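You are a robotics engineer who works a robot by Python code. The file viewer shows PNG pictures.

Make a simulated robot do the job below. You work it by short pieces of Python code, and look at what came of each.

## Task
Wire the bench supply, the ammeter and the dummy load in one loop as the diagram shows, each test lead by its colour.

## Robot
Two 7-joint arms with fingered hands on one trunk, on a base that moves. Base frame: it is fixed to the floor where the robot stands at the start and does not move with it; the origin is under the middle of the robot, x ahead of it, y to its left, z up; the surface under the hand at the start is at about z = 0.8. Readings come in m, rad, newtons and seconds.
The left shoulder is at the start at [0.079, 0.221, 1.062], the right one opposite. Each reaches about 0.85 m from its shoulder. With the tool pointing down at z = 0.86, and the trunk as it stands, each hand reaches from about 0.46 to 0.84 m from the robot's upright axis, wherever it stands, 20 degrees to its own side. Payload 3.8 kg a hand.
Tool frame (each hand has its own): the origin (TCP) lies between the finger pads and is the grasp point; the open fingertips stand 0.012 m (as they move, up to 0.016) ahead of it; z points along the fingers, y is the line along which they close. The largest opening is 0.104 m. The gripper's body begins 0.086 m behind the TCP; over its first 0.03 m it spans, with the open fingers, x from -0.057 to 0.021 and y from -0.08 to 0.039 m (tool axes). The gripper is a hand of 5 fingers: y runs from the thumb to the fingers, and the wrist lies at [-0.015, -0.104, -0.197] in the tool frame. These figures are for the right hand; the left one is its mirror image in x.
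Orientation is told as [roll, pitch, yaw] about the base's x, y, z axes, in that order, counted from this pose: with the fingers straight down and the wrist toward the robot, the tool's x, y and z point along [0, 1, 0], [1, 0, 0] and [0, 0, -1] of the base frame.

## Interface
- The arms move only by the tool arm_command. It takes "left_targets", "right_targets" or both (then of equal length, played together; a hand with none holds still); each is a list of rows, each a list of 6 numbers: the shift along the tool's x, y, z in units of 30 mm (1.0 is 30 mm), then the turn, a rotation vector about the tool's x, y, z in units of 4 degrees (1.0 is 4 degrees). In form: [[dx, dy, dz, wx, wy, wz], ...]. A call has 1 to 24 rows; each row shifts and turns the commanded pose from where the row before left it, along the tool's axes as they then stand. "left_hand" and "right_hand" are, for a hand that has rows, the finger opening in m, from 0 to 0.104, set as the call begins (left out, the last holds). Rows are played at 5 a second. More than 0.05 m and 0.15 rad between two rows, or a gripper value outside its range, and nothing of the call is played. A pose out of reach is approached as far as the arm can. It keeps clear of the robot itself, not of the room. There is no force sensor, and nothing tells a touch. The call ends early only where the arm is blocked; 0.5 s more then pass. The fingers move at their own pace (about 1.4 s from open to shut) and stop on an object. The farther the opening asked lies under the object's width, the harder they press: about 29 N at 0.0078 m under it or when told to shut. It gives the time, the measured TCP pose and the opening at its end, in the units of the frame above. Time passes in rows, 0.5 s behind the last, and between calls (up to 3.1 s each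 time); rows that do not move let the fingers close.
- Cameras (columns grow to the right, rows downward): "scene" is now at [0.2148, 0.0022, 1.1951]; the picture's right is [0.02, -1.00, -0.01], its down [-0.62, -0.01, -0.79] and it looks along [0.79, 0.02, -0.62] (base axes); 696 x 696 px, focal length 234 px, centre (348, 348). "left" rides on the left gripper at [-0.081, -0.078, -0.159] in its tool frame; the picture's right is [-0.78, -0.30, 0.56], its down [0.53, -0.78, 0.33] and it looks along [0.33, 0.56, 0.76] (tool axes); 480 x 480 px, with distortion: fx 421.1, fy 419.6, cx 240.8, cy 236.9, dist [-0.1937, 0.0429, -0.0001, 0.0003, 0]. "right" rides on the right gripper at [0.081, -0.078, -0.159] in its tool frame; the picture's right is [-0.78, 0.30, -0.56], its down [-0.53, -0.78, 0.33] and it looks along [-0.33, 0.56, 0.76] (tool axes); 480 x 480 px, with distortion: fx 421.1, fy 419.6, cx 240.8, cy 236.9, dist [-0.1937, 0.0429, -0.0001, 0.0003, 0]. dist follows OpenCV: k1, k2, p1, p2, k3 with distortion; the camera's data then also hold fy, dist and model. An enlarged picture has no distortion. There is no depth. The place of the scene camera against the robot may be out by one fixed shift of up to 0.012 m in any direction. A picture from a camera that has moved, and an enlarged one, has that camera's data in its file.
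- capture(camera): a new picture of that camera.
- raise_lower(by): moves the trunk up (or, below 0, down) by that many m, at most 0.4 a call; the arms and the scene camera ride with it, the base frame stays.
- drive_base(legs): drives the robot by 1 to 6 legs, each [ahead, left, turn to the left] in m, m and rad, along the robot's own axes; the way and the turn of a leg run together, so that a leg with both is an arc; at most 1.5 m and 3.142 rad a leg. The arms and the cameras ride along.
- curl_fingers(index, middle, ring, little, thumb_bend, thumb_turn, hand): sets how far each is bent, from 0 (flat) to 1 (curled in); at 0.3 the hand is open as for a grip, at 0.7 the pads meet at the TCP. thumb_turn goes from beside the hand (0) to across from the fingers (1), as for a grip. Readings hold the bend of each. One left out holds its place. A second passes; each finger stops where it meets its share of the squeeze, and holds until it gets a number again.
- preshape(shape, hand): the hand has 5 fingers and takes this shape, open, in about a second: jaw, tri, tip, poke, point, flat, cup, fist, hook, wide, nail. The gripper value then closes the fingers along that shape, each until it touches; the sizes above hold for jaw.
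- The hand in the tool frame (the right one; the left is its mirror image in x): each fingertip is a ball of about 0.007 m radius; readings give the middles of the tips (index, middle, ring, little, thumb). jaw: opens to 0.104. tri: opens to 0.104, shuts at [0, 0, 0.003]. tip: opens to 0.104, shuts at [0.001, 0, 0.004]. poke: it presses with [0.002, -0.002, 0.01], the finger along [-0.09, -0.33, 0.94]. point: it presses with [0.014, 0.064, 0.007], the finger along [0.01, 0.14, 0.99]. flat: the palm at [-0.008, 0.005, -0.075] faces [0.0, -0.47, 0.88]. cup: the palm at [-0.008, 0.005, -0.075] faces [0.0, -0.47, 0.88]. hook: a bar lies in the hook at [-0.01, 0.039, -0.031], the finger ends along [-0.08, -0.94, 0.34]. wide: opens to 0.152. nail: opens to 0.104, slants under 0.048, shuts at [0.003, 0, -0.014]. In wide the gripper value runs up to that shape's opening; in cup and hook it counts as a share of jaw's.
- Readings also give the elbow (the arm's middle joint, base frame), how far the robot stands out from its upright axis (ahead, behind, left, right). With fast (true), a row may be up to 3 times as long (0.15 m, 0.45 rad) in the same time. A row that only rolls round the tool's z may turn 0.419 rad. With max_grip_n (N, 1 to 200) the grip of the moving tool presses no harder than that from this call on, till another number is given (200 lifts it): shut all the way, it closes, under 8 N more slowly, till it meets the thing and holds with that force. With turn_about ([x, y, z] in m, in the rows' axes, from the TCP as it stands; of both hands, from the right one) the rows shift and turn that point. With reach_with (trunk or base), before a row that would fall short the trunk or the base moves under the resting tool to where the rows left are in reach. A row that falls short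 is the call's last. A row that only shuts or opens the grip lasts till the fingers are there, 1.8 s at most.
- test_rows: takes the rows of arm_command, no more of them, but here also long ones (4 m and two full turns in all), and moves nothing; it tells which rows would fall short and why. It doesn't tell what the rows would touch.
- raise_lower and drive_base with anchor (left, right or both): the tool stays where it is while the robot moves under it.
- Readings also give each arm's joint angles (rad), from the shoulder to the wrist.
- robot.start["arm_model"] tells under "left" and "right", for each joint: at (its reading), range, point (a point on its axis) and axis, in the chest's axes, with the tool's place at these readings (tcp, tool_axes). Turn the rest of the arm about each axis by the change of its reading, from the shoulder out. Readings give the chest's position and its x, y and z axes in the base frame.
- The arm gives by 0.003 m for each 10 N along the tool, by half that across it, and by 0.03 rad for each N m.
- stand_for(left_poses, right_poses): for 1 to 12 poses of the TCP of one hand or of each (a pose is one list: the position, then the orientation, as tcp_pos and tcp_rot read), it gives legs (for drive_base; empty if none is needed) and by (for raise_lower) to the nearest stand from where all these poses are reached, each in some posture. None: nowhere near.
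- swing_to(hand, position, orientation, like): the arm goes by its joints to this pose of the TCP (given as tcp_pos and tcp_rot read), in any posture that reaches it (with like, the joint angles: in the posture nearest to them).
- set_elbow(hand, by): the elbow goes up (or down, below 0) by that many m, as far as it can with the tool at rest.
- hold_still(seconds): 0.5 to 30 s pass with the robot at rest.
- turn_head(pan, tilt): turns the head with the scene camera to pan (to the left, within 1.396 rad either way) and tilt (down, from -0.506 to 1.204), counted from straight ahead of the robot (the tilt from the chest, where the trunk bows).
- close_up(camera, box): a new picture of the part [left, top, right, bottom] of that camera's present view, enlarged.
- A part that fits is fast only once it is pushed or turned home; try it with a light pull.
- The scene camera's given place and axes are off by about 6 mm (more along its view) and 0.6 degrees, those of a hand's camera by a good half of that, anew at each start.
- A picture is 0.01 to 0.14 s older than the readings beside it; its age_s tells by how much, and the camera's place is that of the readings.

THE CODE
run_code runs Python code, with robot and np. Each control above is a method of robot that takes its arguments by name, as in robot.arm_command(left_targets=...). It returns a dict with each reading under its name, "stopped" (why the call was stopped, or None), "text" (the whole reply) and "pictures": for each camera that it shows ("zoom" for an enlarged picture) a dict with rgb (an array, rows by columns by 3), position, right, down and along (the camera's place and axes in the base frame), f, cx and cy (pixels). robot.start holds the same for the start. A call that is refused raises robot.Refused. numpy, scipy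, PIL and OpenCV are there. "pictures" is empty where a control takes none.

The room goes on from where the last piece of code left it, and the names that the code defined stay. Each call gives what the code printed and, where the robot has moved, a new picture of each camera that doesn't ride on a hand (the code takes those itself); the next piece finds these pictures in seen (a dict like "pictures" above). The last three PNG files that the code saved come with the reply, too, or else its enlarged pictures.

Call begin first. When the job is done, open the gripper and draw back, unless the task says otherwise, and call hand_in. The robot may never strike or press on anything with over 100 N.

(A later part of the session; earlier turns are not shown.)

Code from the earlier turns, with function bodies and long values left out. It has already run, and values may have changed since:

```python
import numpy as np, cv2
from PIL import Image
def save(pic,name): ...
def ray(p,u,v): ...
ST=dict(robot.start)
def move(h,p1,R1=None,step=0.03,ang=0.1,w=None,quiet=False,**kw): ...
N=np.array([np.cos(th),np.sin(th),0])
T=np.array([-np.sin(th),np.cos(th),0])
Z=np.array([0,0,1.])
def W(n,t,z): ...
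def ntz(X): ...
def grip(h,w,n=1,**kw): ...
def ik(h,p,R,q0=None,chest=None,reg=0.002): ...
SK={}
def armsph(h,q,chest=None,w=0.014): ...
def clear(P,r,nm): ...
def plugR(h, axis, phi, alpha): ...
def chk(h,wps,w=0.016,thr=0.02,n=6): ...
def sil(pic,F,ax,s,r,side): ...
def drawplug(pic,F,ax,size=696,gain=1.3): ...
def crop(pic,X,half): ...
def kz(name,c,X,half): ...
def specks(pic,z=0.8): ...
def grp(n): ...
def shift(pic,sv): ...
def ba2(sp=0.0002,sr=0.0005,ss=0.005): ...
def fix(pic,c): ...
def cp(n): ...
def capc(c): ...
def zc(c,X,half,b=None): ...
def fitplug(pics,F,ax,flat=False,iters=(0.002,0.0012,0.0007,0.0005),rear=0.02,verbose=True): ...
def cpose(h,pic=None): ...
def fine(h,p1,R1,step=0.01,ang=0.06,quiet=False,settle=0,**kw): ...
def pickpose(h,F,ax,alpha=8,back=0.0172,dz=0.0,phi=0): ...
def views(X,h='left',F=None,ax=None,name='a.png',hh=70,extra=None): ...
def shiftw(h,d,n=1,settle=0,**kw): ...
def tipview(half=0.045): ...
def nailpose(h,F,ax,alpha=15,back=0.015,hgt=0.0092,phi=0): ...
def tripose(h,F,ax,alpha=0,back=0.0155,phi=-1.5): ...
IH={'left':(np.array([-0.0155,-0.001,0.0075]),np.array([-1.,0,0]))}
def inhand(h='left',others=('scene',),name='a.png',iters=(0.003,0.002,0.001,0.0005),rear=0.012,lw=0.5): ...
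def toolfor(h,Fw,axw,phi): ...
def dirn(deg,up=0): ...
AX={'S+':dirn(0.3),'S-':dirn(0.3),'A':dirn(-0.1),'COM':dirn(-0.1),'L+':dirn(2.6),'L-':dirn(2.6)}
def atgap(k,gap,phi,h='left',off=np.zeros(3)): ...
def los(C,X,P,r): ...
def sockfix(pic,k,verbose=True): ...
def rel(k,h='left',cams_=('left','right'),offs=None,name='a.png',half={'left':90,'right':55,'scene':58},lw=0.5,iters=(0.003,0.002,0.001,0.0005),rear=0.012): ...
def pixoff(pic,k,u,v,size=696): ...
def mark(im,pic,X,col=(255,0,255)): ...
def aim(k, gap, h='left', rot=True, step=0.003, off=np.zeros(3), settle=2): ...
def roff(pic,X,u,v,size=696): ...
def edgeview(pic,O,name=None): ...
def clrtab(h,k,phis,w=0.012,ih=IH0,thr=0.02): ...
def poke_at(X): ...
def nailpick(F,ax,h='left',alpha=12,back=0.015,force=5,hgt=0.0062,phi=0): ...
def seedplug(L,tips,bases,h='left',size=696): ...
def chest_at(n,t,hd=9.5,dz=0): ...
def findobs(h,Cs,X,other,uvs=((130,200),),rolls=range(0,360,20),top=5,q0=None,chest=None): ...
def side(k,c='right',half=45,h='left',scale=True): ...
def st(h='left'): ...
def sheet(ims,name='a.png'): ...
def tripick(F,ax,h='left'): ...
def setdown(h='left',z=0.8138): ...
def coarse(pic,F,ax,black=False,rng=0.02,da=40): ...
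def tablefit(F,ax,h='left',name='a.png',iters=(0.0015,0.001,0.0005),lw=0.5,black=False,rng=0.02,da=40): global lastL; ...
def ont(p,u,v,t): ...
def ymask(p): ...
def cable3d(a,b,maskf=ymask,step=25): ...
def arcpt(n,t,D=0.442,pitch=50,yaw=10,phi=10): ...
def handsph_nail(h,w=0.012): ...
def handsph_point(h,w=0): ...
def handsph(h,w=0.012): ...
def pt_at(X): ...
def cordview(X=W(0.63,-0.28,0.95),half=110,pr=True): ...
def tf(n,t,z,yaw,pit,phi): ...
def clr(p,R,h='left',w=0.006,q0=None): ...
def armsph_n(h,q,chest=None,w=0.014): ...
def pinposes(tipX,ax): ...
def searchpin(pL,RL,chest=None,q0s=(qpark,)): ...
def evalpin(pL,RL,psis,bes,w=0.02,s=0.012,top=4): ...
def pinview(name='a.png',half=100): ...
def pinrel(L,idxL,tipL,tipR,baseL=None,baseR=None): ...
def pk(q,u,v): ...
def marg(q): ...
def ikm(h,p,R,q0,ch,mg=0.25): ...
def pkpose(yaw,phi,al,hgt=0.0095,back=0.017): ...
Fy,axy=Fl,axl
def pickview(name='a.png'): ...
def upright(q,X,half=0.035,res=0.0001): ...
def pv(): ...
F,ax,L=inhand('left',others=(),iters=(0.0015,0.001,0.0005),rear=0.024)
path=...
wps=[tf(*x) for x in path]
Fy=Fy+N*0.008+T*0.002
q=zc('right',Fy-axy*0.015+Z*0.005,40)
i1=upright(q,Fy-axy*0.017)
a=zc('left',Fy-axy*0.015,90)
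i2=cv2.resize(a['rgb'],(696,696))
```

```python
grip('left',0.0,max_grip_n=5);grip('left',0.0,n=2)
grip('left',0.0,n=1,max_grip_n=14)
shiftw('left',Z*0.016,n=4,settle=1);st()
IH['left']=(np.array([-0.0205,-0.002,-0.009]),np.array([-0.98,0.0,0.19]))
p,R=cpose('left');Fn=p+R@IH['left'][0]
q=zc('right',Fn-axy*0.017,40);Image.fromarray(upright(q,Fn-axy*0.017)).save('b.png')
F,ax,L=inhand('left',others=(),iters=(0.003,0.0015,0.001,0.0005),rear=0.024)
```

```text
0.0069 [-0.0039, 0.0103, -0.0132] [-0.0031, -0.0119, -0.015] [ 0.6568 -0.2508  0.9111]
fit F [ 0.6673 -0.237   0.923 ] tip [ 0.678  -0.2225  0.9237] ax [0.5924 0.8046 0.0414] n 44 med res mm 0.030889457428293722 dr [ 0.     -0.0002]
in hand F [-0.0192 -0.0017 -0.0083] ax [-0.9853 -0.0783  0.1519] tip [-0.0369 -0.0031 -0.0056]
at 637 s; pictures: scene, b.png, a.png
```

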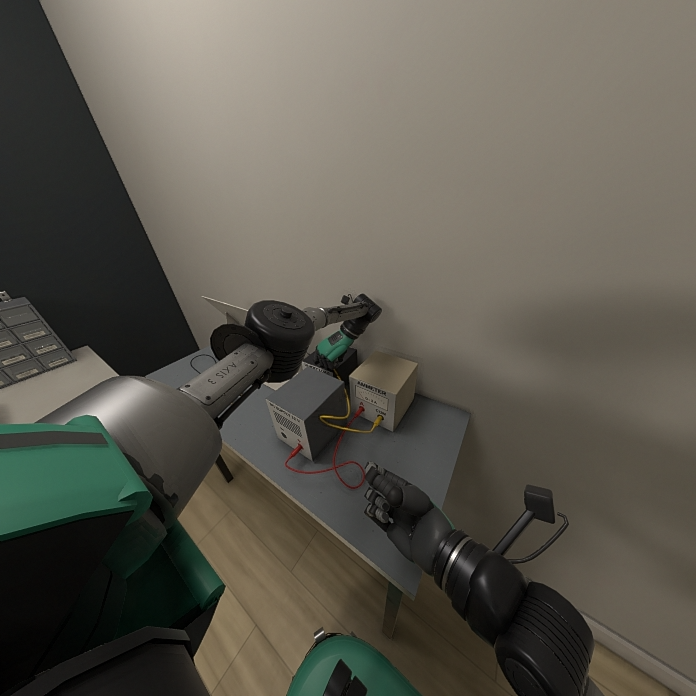

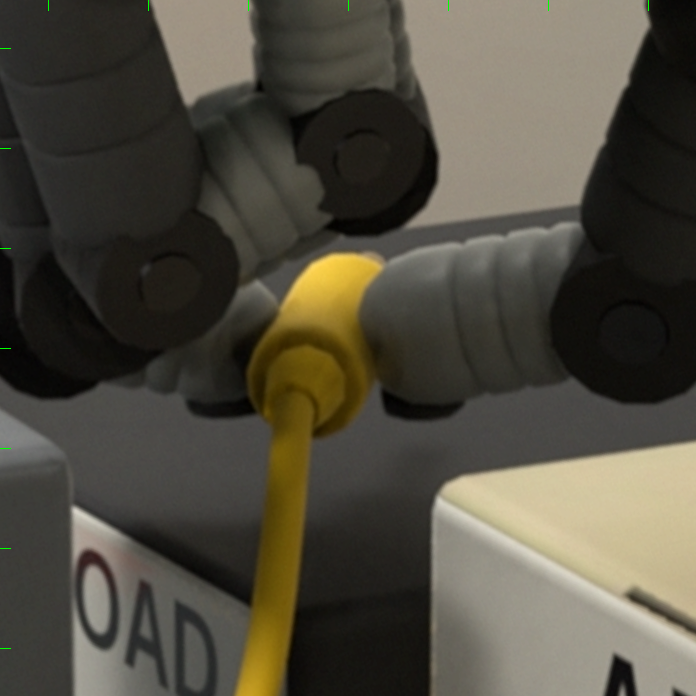

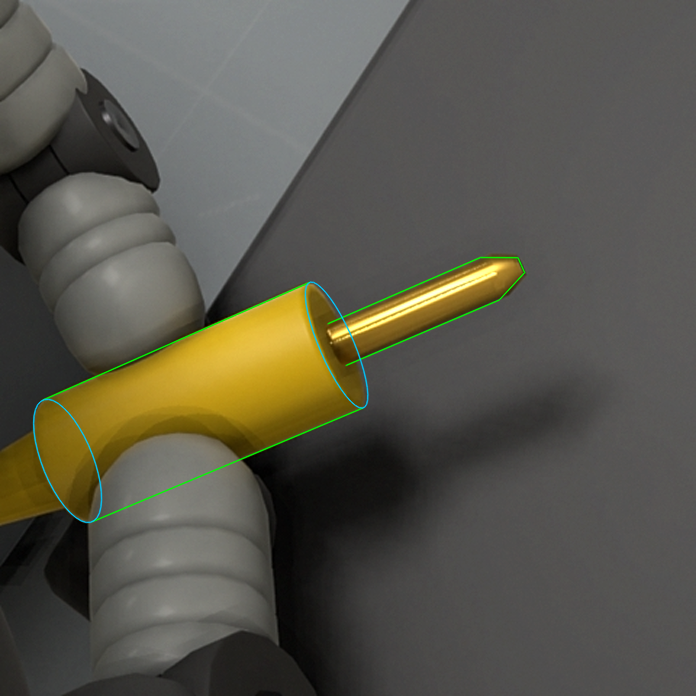

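```python
path=[(0.672,-0.222,0.94,45,3,8),(0.675,-0.20,0.948,28,5,20),(0.66,-0.198,0.945,12,6,32),(0.63,-0.20,0.93,2,6,37),(0.606,-0.203,0.915,0,5,39),(0.604,-0.205,0.87,0,3,41),(0.606,-0.212,0.839,0,0,43)]
wps=[tf(*x) for x in path]
for i in range(len(wps)):chk('left',wps[:i+1],w=0.006,thr=0.012)
pIn,RIn=atgap('L+',0.003,45);qI,e=ik('left',pIn,RIn,np.array([1.61,1.25,-2.03,1.15,1.95,-0.98,1.53]));print(clr(pIn,RIn,q0=qI))
o1=armsph('left',qI,w=0.006);o2=armsph('left',np.array(ST['left_joint angles']),w=0.006)
oth=(np.vstack([o1[0],o2[0]]),np.r_[o1[1],o2[1]],o1[2]+o2[2])
X=SK['L+']-AX['L+']*0.015
oo=findobs('right',[W(0.56,-0.58,1.13),W(0.57,-0.62,1.17),W(0.56,-0.62,1.10)],X,oth,uvs=((130,200),(100,100)),top=8)
for o in oo[:8]:print(round(los(o[7],X,o1[0],o1[1]),4),end=' ')
```

```text
chk {} q [ 1.74  0.72 -2.02  0.88  1.46 -1.65  2.65]
chk {} q [ 1.81  1.   -1.99  1.15  1.42 -1.4   2.39]
chk {} q [ 1.8   1.19 -1.93  1.23  1.55 -1.23  1.99]
chk {} q [ 1.76  1.29 -1.91  1.27  1.66 -1.17  1.73]
chk {'supply': (0.0058, 'thumb')} q [ 1.74  1.36 -1.92  1.33  1.69 -1.16  1.68]
chk {'supply': (0.0044, 'thumb')} q [ 1.65  1.29 -1.95  1.23  1.78 -1.08  1.62]
chk {'supply': (0.0015, 'thumb')} q [ 1.57  1.2  -1.95  1.11  1.87 -1.08  1.56]
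({'table': (0.0161, 'index'), 'supply': (0.0009, 'ring')}, np.float64(0.0), array([ 1.62,  1.14, -2.04,  1.12,  1.94, -1.05,  1.63]))
    1.96 cam [ 0.56 -0.62  1.1 ] tcp [ 0.5197 -0.4732  0.9775] [ 0.72  0.1  -0.97  1.72 -2.39  1.01 -0.85] (0.0554, 'index') other 0.152 los 0.0125
    2.26 cam [ 0.56 -0.62  1.1 ] tcp [ 0.5175 -0.4593  0.9973] [ 0.68 -0.01 -0.92  1.73 -2.47  1.16 -0.51] (0.0747, 'index') other 0.128 los 0.0125
    2.29 cam [ 0.56 -0.58  1.13] tcp [ 0.521  -0.448   0.9913] [ 0.81 -0.01 -1.    1.64 -2.45  1.14 -0.82] (0.0546, 'index') other 0.123 los 0.0108
    2.35 cam [ 0.56 -0.62  1.1 ] tcp [ 0.4786 -0.4736  0.9994] [ 0.71  0.11 -0.93  1.75 -2.12  1.1  -0.89] (0.0989, 'index') other 0.124 los 0.0125
    2.42 cam [ 0.56 -0.62  1.1 ] tcp [ 0.53   -0.4869  0.9601] [ 0.78  0.18 -1.03  1.66 -2.27  0.87 -1.24] (0.0359, 'index') other 0.178 los 0.0125
    2.48 cam [ 0.57 -0.62  1.17] tcp [ 0.5262 -0.4943  1.027 ] [ 0.88  0.12 -0.94  1.75 -2.28  1.22 -0.92] (0.0788, 'index') other 0.132 los 0.0116
    2.51 cam [ 0.56 -0.62  1.1 ] tcp [ 0.4847 -0.4538  1.03  ] [ 0.69  0.   -0.88  1.76 -2.21  1.15 -0.52] (0.1079, 'index') other 0.097 los 0.0125
    2.62 cam [ 0.56 -0.58  1.13] tcp [ 0.5182 -0.432   1.0094] [ 0.78 -0.13 -0.94  1.63 -2.53  1.27 -0.48] (0.0771, 'index') other 0.097 los 0.0108
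0.0125 0.0125 0.0108 0.0125 0.0125 0.0116 0.0125 0.0108
at 637 s; pictures: none, as the robot has not moved
```

```python
o=[x for x in oo if abs(ntz(x[7])[2]-1.17)<0.001][0]
pO,RO=o[1],o[2]
if not chk('right',[(pO,RO)]):move('right',pO,RO,step=0.04,ang=0.12)
def gapview():
    c=zc('right',W(0.60,-0.27,0.88),110);s=zc('scene',W(0.58,-0.36,0.88),58)
    return [np.clip(cv2.resize(c['rgb'],(696,696),interpolation=cv2.INTER_CUBIC)*1.3,0,255).astype(np.uint8),s['rgb']]
ims=[]
for i in range(3):
    move('left',*wps[i],step=0.012,ang=0.07);st()
    if i>0:ims+=gapview()
sheet(ims)
```

```text
chk {} q [ 0.9   0.13 -0.95  1.75 -2.27  1.2  -0.9 ]
right at [ 0.6024 -0.4006  1.0253] err [ 0.0019  0.     -0.0017] rot err deg [-0.1   0.09  0.19] w 0.0168
left at [ 0.69   -0.124   0.9277] err [-0.0005 -0.0012 -0.0003] rot err deg [-0.13 -0.24 -0.04] w 0.0073
0.0073 [-0.0041, 0.0107, -0.0142] [-0.0031, -0.0119, -0.015] [ 0.6612 -0.2364  0.928 ]
left at [ 0.6891 -0.0962  0.9357] err [ 0.0015  0.0027 -0.0002] rot err deg [ 0.01 -0.12 -0.24] w 0.0074
0.0074 [-0.0041, 0.0107, -0.0142] [-0.0031, -0.0119, -0.015] [ 0.6644 -0.2093  0.9359]
left at [ 0.6695 -0.0991  0.9343] err [-0.0007 -0.0014  0.0007] rot err deg [0.1  0.17 0.1 ] w 0.0074
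0.0074 [-0.0041, 0.0107, -0.0142] [-0.0031, -0.0119, -0.015] [ 0.6444 -0.2088  0.9354]
at 644 s; pictures: scene, a.png
```

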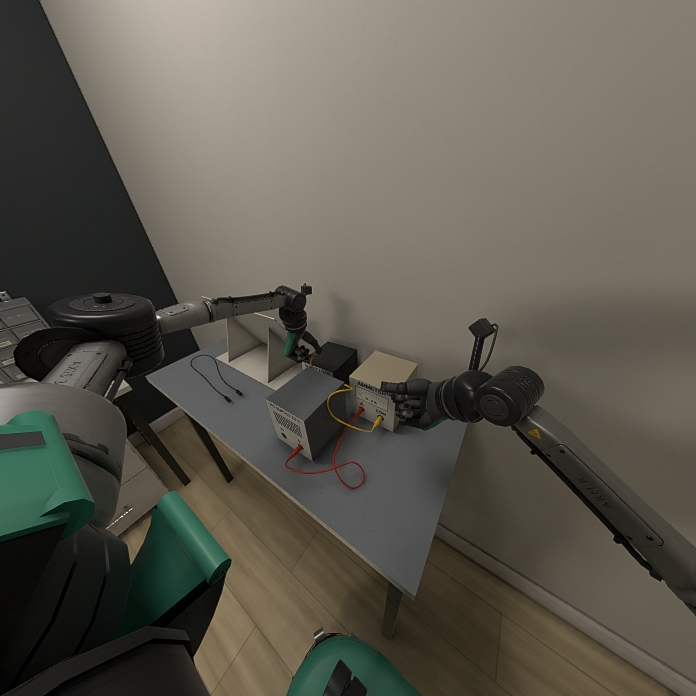

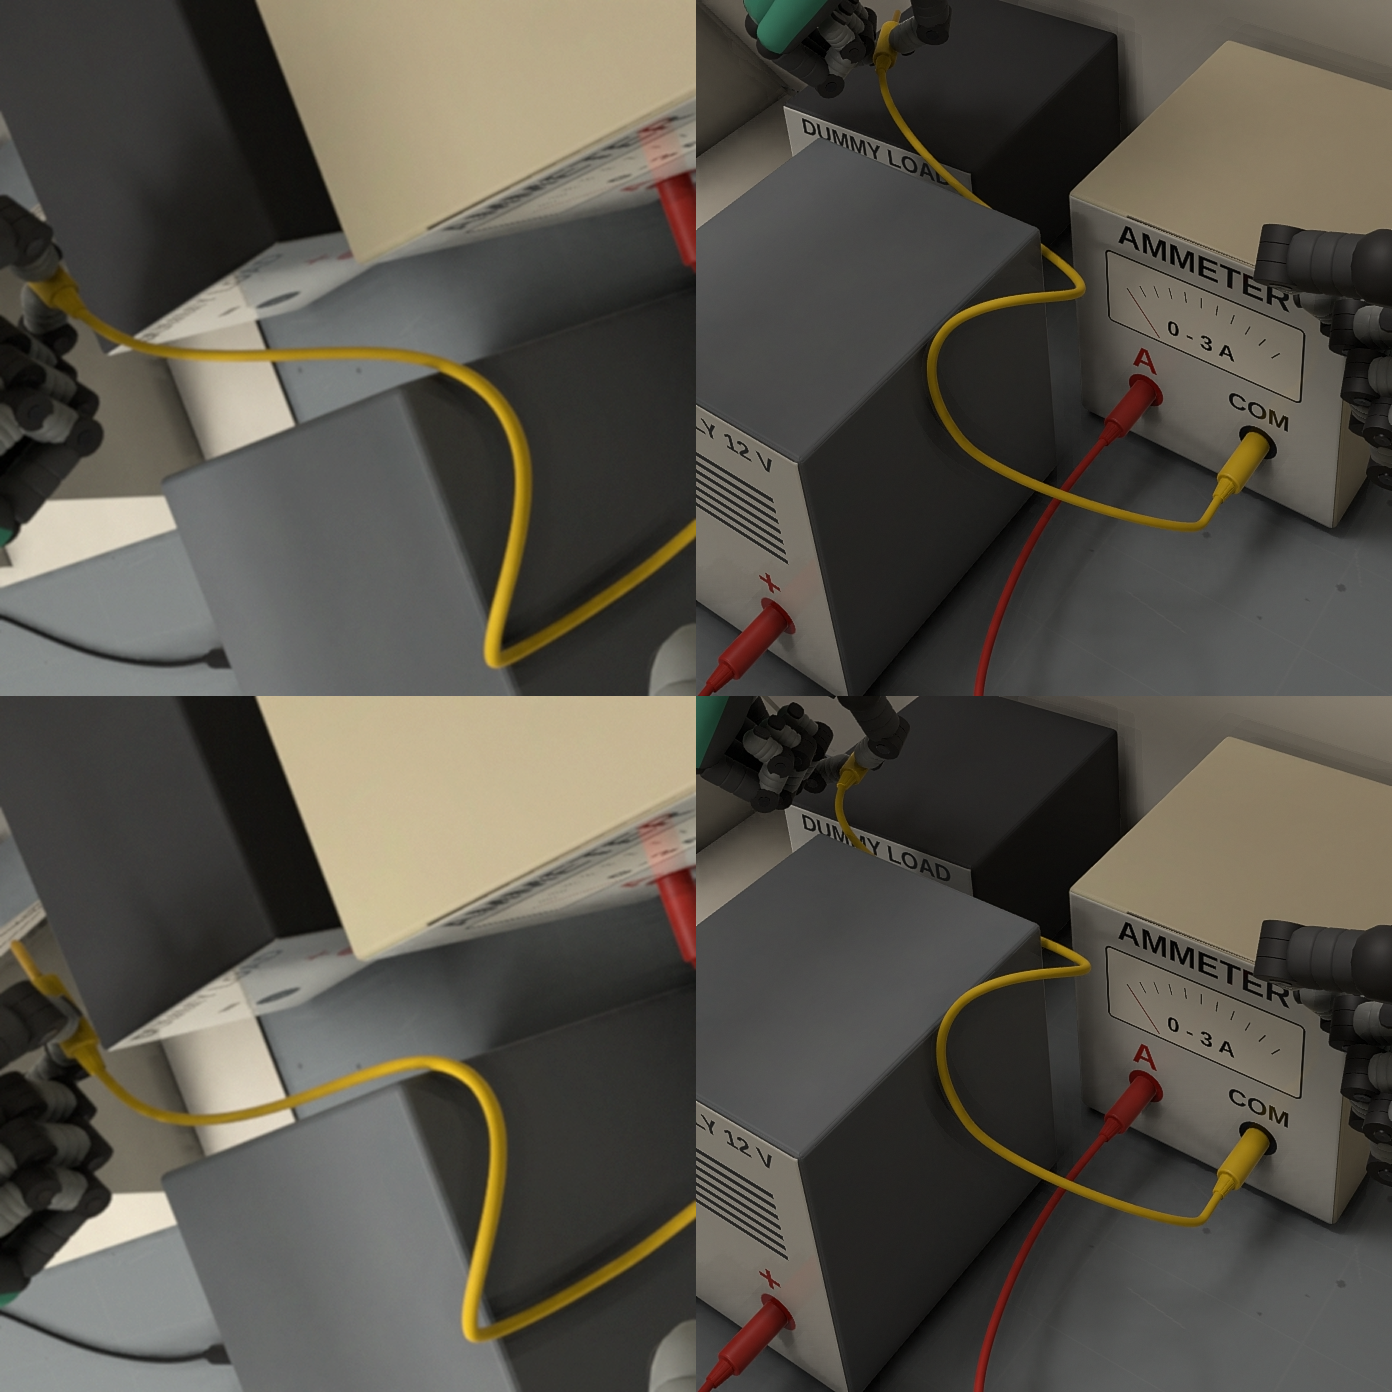

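```python
path2=[(0.635,-0.195,0.928,10,12,35),(0.616,-0.195,0.915,6,14,36),(0.614,-0.197,0.88,4,12,37),(0.612,-0.203,0.845,2,6,40)]
wps=[tf(*x) for x in path2]
for i in range(len(wps)):chk('left',wps[:i+1],w=0.006,thr=0.012)
def gapview():
    p,R=cpose('left');F=p+R@IH['left'][0]
    c=zc('right',F-N*0.02-T*0.02,70);a=zc('left',F,110)
    return [np.clip(cv2.resize(x['rgb'],(696,696),interpolation=cv2.INTER_CUBIC)*1.3,0,255).astype(np.uint8) for x in (c,a)]
ims=[]
for i in range(2):
    move('left',*wps[i],step=0.008,ang=0.06);st();ims+=gapview()
sheet(ims)
```

```text
chk {} q [ 1.79  1.35 -1.96  1.4   1.52 -1.06  1.99]
chk {} q [ 1.77  1.43 -1.97  1.47  1.53 -0.98  1.9 ]
chk {} q [ 1.7   1.38 -2.    1.39  1.62 -0.91  1.81]
chk {'supply': (0.0091, 'thumb')} q [ 1.62  1.26 -2.    1.22  1.79 -0.95  1.66]
left at [ 0.6459 -0.0994  0.9155] err [-0.     -0.0009  0.0003] rot err deg [-0.16  0.2   0.27] w 0.007
0.007 [-0.0041, 0.0107, -0.0142] [-0.0031, -0.0119, -0.015] [ 0.6211 -0.2046  0.9145]
left at [ 0.6276 -0.0994  0.9005] err [ 0.0007  0.0014 -0.0013] rot err deg [-0.15 -0.11 -0.4 ] w 0.007
0.007 [-0.0042, 0.0099, -0.013] [-0.0027, -0.013, -0.0163] [ 0.602  -0.2022  0.9021]
at 647 s; pictures: scene, a.png
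```

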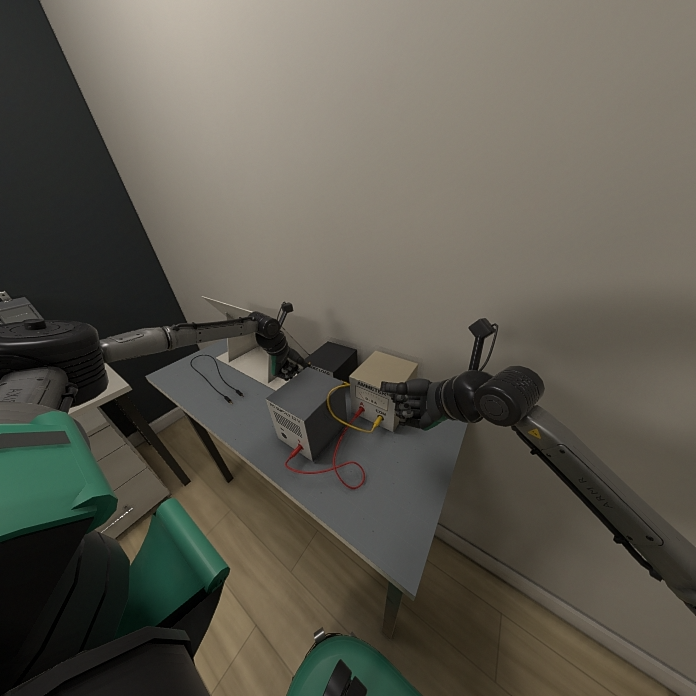

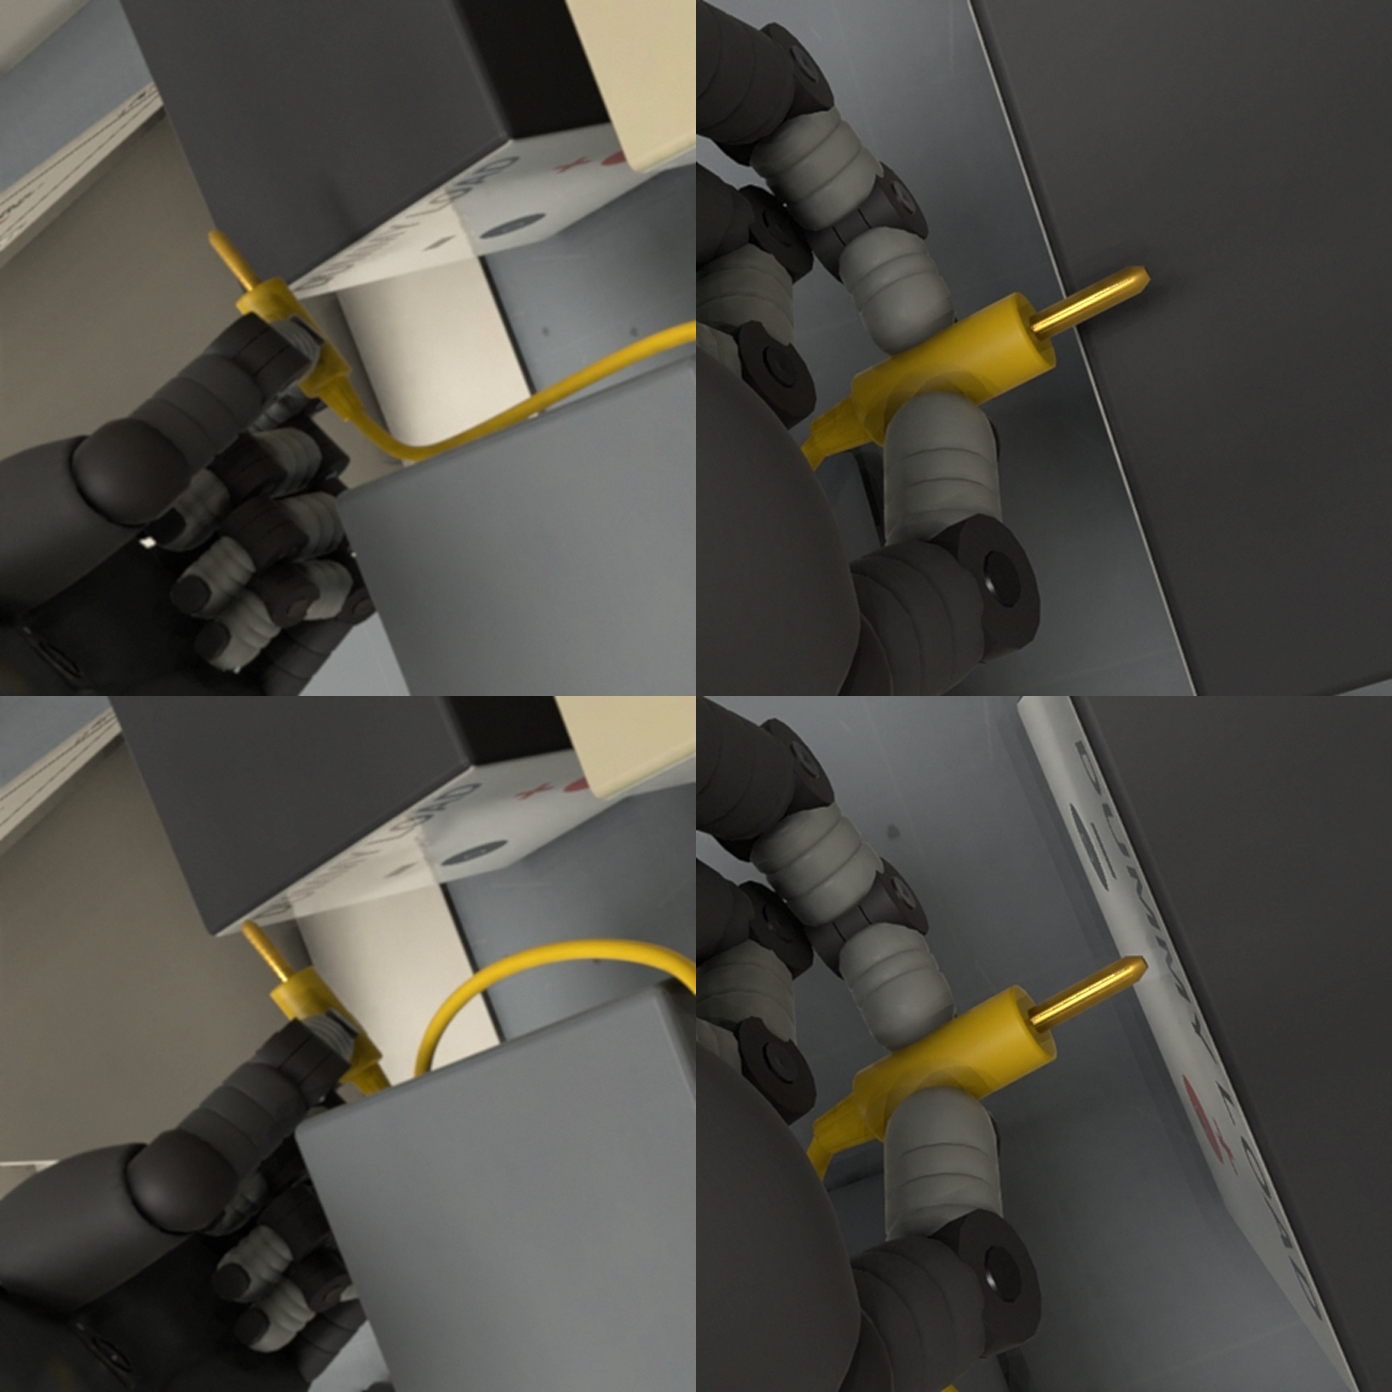

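```python
ims=[]
for i in range(2,4):
    move('left',*wps[i],step=0.008,ang=0.06);st();ims+=gapview()
sheet(ims)
save(zc('scene',W(0.58,-0.36,0.88),58),'b.png')
```

```text
left at [ 0.6248 -0.1022  0.8685] err [0.0003 0.0007 0.0011] rot err deg [-0.14 -0.05  0.25] w 0.007
0.007 [-0.0042, 0.0099, -0.013] [-0.0027, -0.013, -0.0163] [ 0.5999 -0.2045  0.869 ]
left at [ 0.6226 -0.1117  0.8332] err [ 0.0006 -0.0023 -0.0013] rot err deg [0.43 0.09 0.13] w 0.0074
0.0074 [-0.003, 0.01, -0.0142] [-0.0027, -0.013, -0.0163] [ 0.5952 -0.2115  0.8336]
at 649 s; pictures: scene, a.png, b.png
```

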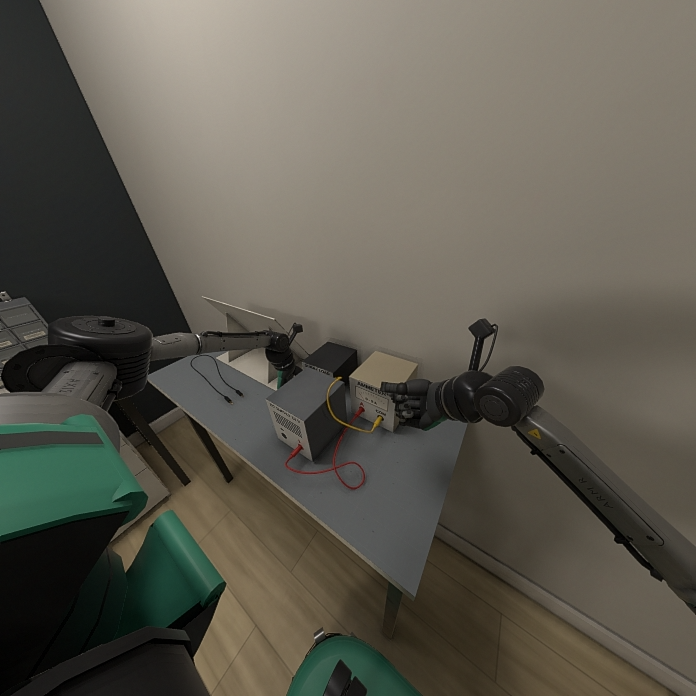

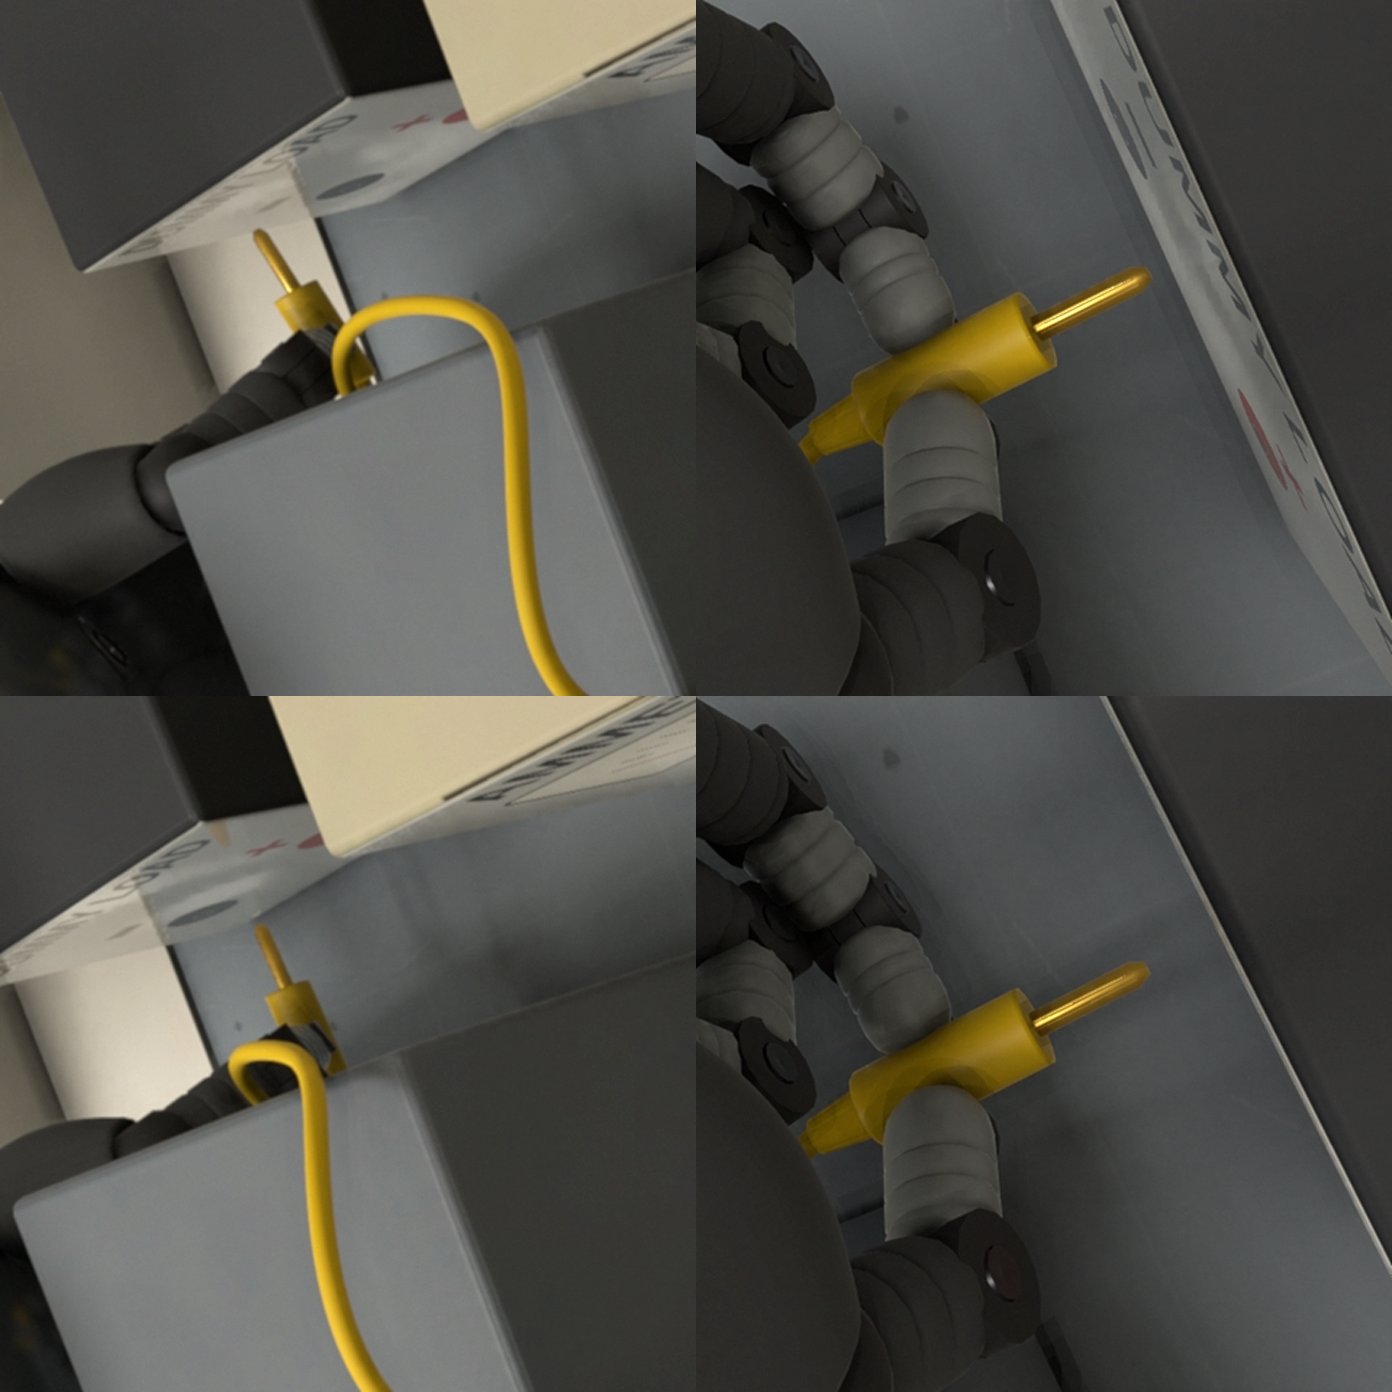

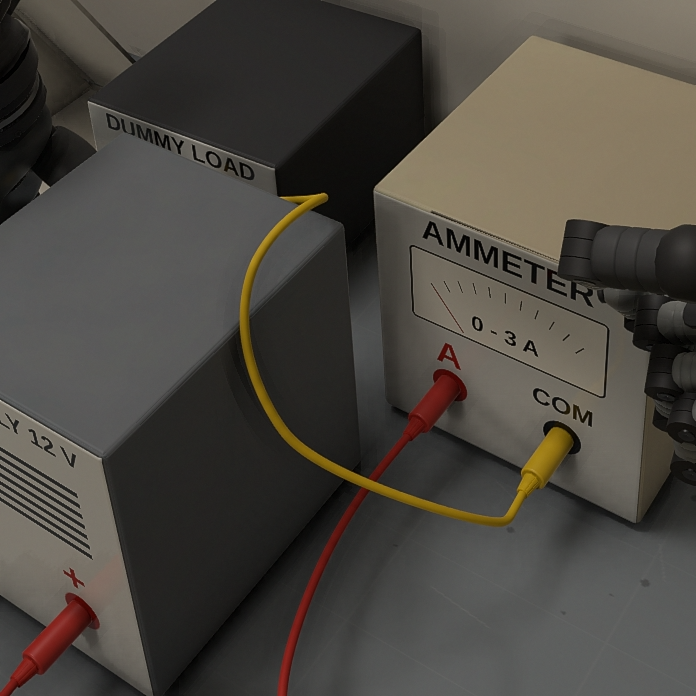

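```python
F,ax,L=inhand('left',others=(),iters=(0.0015,0.001,0.0005),rear=0.024)
for phi in (43,45,47):
    for gap in (0.012,0.007,0.003,-0.018):
        print(phi,gap,clr(*atgap('L+',gap,phi))[0])
pIn,RIn=atgap('L+',0.005,46);qI,e=ik('left',pIn,RIn);o1=armsph('left',qI,w=0.006);o2=armsph('left',np.array(ST['left_joint angles']),w=0.006)
oth=(np.vstack([o1[0],o2[0]]),np.r_[o1[1],o2[1]],o1[2]+o2[2])
X=SK['L+']-AX['L+']*0.008
oA=findobs('right',[W(0.57,-0.36,1.25),W(0.57,-0.40,1.22),W(0.56,-0.34,1.28)],X,oth,uvs=((130,200),(100,100)),top=5)
oB=findobs('right',[W(0.45,-0.72,1.0),W(0.46,-0.68,1.02),W(0.47,-0.66,0.99)],X,oth,uvs=((130,200),(100,100)),top=5)
```

```text
fit F [ 0.6104 -0.204   0.8409] tip [ 0.6278 -0.2018  0.8446] ax [0.9715 0.1221 0.203 ] n 44 med res mm 0.018823575729668925 dr [ 0.     -0.0002]
in hand F [-0.0173  0.0005 -0.0062] ax [-0.9971 -0.0733  0.0196] tip [-0.0353 -0.0009 -0.0059]
43 0.012 {'supply': (0.0046, 'ring'), 'board': (0.0175, 'wrist')}
43 0.007 {'supply': (0.0049, 'ring'), 'load': (0.0191, 'thumb'), 'board': (0.0156, 'wrist')}
43 0.003 {'supply': (0.005, 'ring'), 'load': (0.0152, 'thumb'), 'board': (0.0143, 'wrist')}
43 -0.018 {'supply': (0.0098, 'little'), 'load': (-0.005, 'thumb'), 'board': (0.0106, 'wrist')}
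45 0.012 {'supply': (0.0055, 'ring'), 'board': (0.0127, 'wrist')}
45 0.007 {'supply': (0.0057, 'ring'), 'load': (0.0192, 'thumb'), 'board': (0.0105, 'wrist')}
45 0.003 {'supply': (0.0059, 'ring'), 'load': (0.0152, 'thumb'), 'board': (0.0089, 'wrist')}
45 -0.018 {'supply': (0.0108, 'little'), 'load': (-0.0052, 'thumb'), 'board': (0.0038, 'wrist')}
47 0.012 {'table': (0.0187, 'index'), 'supply': (0.0064, 'ring'), 'board': (0.0087, 'wrist')}
47 0.007 {'table': (0.0187, 'index'), 'supply': (0.0066, 'ring'), 'load': (0.0192, 'thumb'), 'board': (0.0061, 'wrist')}
47 0.003 {'table': (0.0187, 'index'), 'supply': (0.0068, 'ring'), 'load': (0.0152, 'thumb'), 'board': (0.0042, 'wrist')}
47 -0.018 {'table': (0.0187, 'index'), 'supply': (0.0118, 'little'), 'load': (-0.0054, 'thumb'), 'board': (-0.0025, 'wrist')}
    1.74 cam [ 0.47 -0.66  0.99] tcp [ 0.4287 -0.474   0.9464] [ 0.29  0.19 -1.    1.89 -2.43  0.6  -0.73] (0.0733, 'little') other 0.267 los 0.0183
    1.79 cam [ 0.47 -0.66  0.99] tcp [ 0.4277 -0.4861  0.9115] [ 0.43  0.3  -1.12  1.82 -2.37  0.48 -0.99] (0.0377, 'little') other 0.275 los 0.0183
    1.86 cam [ 0.46 -0.68  1.02] tcp [ 0.4175 -0.51    0.9335] [ 0.41  0.38 -1.08  1.98 -2.43  0.6  -0.91] (0.0628, 'little') other 0.282 los 0.018
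    2.02 cam [ 0.46 -0.68  1.02] tcp [ 0.4184 -0.4964  0.9678] [ 0.29  0.25 -0.98  2.03 -2.49  0.72 -0.64] (0.0973, 'little') other 0.259 los 0.018
    2.06 cam [ 0.47 -0.66  0.99] tcp [ 0.4691 -0.4822  0.9089] [ 0.25  0.14 -0.96  1.79 -2.78  0.54 -0.8 ] (0.0361, 'little') other 0.257 los 0.0183
at 649 s; pictures: a.png
```

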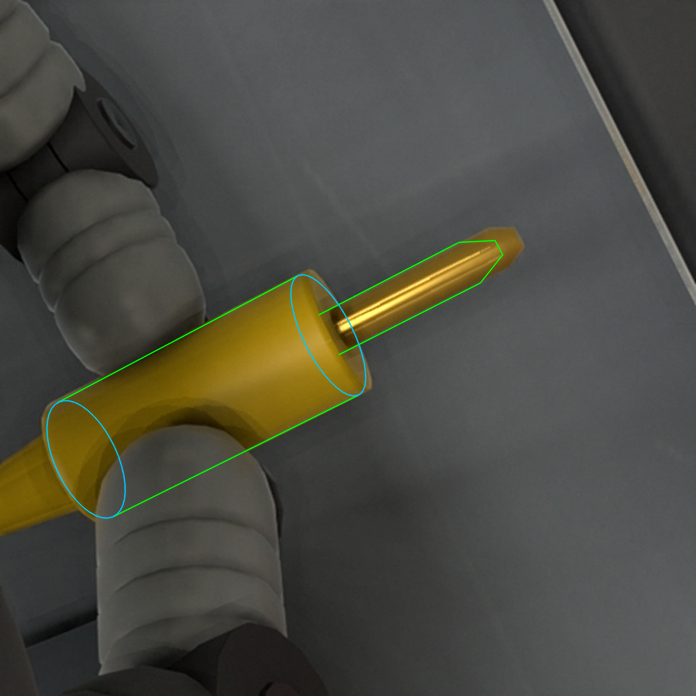

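```python
IH['left']=(np.array([-0.0192,-0.0017,-0.0083]),np.array([-0.9853,-0.0583,0.1519]))
oA=findobs('right',[W(0.55,-0.46,1.20),W(0.55,-0.48,1.22),W(0.55,-0.44,1.18),W(0.54,-0.50,1.22)],X,oth,uvs=((130,200),(100,100),(240,90),(90,330)),top=8)
```

```text
0.91 cam [ 0.54 -0.5   1.22] tcp [ 0.4837 -0.37    1.0855] [ 1.08 -0.2  -1.05  1.48 -2.26  1.14 -0.81] (0.0986, 'ring') other 0.134 los 0.0118
    1.09 cam [ 0.55 -0.48  1.22] tcp [ 0.4913 -0.3539  1.0828] [ 1.12 -0.26 -1.05  1.37 -2.24  1.15 -0.82] (0.0924, 'ring') other 0.117 los 0.012
    1.24 cam [ 0.54 -0.5   1.22] tcp [ 0.4733 -0.4228  1.0533] [ 1.18 -0.15 -1.08  1.51 -2.14  1.44 -0.85] (0.1091, 'index') other 0.185 los 0.0118
    1.25 cam [ 0.54 -0.5   1.22] tcp [ 0.5201 -0.4245  1.0409] [ 1.21 -0.11 -1.15  1.5  -2.33  1.33 -0.93] (0.0975, 'index') other 0.18 los 0.0118
    1.3 cam [ 0.54 -0.5   1.22] tcp [ 0.4789 -0.3969  1.0657] [ 1.11 -0.13 -1.06  1.46 -2.08  1.15 -1.25] (0.0983, 'ring') other 0.152 los 0.0118
    1.49 cam [ 0.55 -0.46  1.2 ] tcp [ 0.4887 -0.3524  1.0488] [ 1.12 -0.27 -1.08  1.28 -2.16  1.11 -1.11] (0.0621, 'ring') other 0.112 los 0.0114
    1.5 cam [ 0.54 -0.5   1.22] tcp [ 0.5368 -0.4407  1.0338] [ 1.24 -0.05 -1.16  1.46 -2.24  1.23 -1.33] (0.0874, 'ring') other 0.196 los 0.0118
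    1.53 cam [ 0.55 -0.48  1.22] tcp [ 0.5301 -0.4152  1.0367] [ 1.25 -0.16 -1.15  1.38 -2.29  1.31 -1.06] (0.0913, 'index') other 0.169 los 0.012
at 649 s; pictures: none, as the robot has not moved
```

```python
pA,RA=oA[0][1],oA[0][2]
if not chk('right',[(pA,RA)]):move('right',pA,RA,step=0.04,ang=0.12)
c=zc('right',SK['L+']-AX['L+']*0.015+T*0.015,55)
p,R=cpose('left');F=p+R@IH['left'][0];ax=R@IH['left'][1]
im=drawplug(c,F,ax);mark(im,c,SK['L+']);mark(im,c,SK['L-'])
sheet([im,np.clip(cv2.resize(c['rgb'],(696,696),interpolation=cv2.INTER_CUBIC)*1.5,0,255).astype(np.uint8)])
```

```text
chk {} q [ 1.08 -0.2  -1.06  1.48 -2.26  1.14 -0.81]
right at [ 0.5376 -0.2837  1.0874] err [-0.0005  0.0013  0.0019] rot err deg [-0.17 -0.07 -0.29] w 0.0168
at 651 s; pictures: scene, a.png
```

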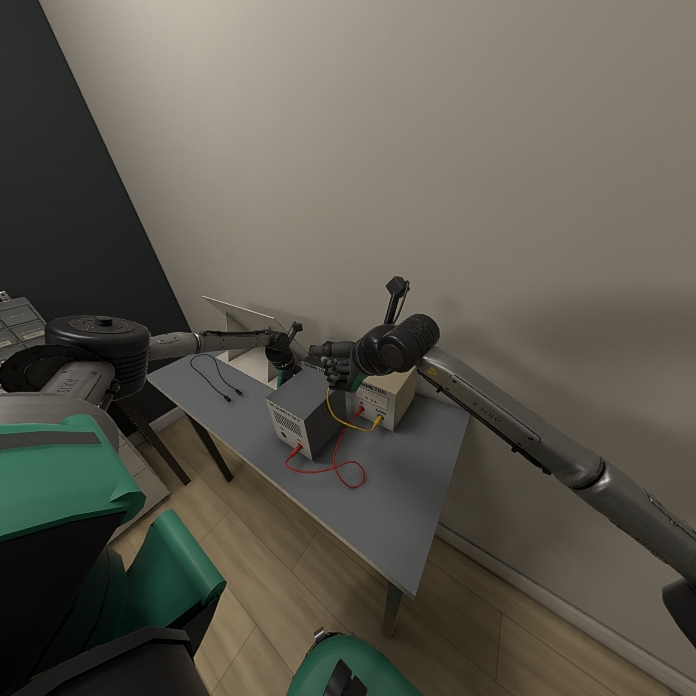

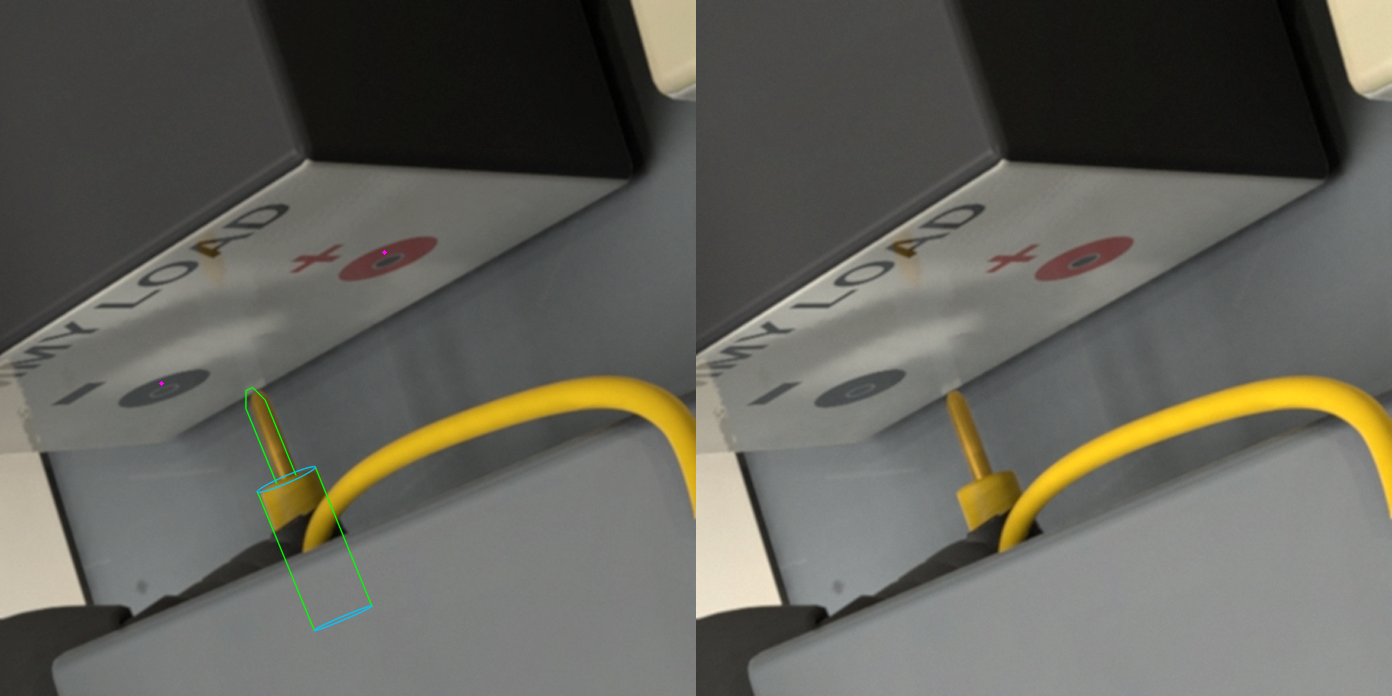

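```python
def manoff(q,k,u,v):
    kk=q['rgb'].shape[0]/696;o,d=ray(q,u*kk,v*kk);w_=SK[k]-o;return w_-d*(w_@d)
offR=manoff(c,'L+',388,260);print(ntz(offR)*1e3, sockfix(c,'L+')[:2])
def rel2(k='L+',offR=None,name='a.png',fit=True,halfR=42):
    p,R=cpose('left');F=p+R@IH['left'][0];ax=R@IH['left'][1]
    a=zc('left',F+ax*0.003,75);c=zc('right',(F+SK[k])/2,halfR);c['position']=c['position']+offR
    if fit:
        F,ax=fitplug([a,c],F,ax,iters=(0.002,0.001,0.0007,0.0005),rear=0.009,verbose=False);IH['left']=(R.T@(F-p),R.T@ax)
    tip=F+ax*0.018;B=np.stack([AX[k],np.cross(Z,AX[k]),Z],1)
    print('tip-socket mm (in,left,up)',((tip-SK[k])@B*1e3).round(2),'axis deg (left,up)',np.degrees((ax@B)[1:]).round(2),'in hand',IH['left'][0],IH['left'][1],'w',ST['left_width'])
    ims=[]
    for q in(a,c):
        im=drawplug(q,F,ax,gain=1.5);mark(im,q,SK[k]);ims.append(im)
    sheet(ims,name);return a,c
rel2(offR=offR,name='b.png')
def tipat(k,gap,left,up,yaw,pit,phi):
    a0=np.degrees(np.arctan2(AX[k]@T,AX[k]@N));ax=dirn(a0+yaw,pit);tip=SK[k]-AX[k]*gap+np.cross(Z,AX[k])*left+Z*up
    return toolfor('left',tip-ax*0.018,ax,phi)
w1=tipat('L+',0.006,0.015,0.001,-4,0,42);w2=tipat('L+',0.003,0,0,-5,0,43)
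chk('left',[w1,w2],w=0.006,thr=0.012)
```

```text
right socket L+ score 0.93 r 0.01 rms 0.52 shift mm [1.15 0.11 0.38]
[1.2902 0.0519 0.3846] (array([0.0011, 0.0003, 0.0004]), np.float32(0.9263144))
tip-socket mm (in,left,up) [-10.71  34.2    5.93] axis deg (left,up) [1.56 0.65] in hand [-0.0201 -0.0004 -0.0076] [-0.98    0.01    0.1988] w 0.0074
chk {'supply': (0.0026, 'thumb')} q [ 1.6   1.21 -2.    1.19  1.87 -0.96  1.54]
at 651 s; pictures: b.png
```

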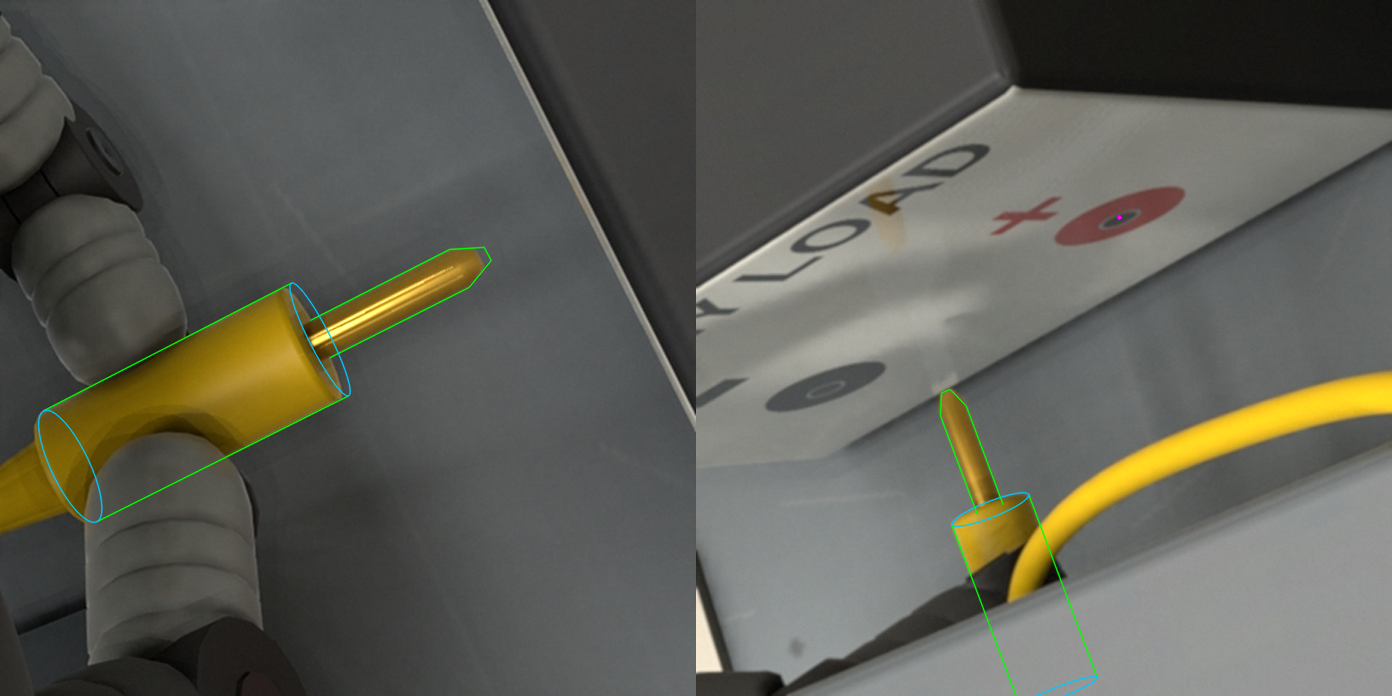

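```python
w1=tipat('L+',0.005,0.014,0.001,-4,0,42)
fine('left',*w1,step=0.005,ang=0.03,settle=1);st()
a,c=rel2(offR=offR)
```

```text
left ntz [ 0.5998 -0.2275  0.8308] err mm [-1.52  1.75 -0.26] rot [-0.82  0.16 -0.24] w 0.0065
0.0065 [-0.003, 0.01, -0.0142] [-0.0031, -0.0122, -0.0158] [ 0.5998 -0.2275  0.8308]
tip-socket mm (in,left,up) [-5.21 15.66  1.08] axis deg (left,up) [-5.18 -1.57] in hand [-0.0214 -0.0009 -0.0082] [-0.9736  0.0149  0.2276] w 0.0065
at 652 s; pictures: scene, a.png
```

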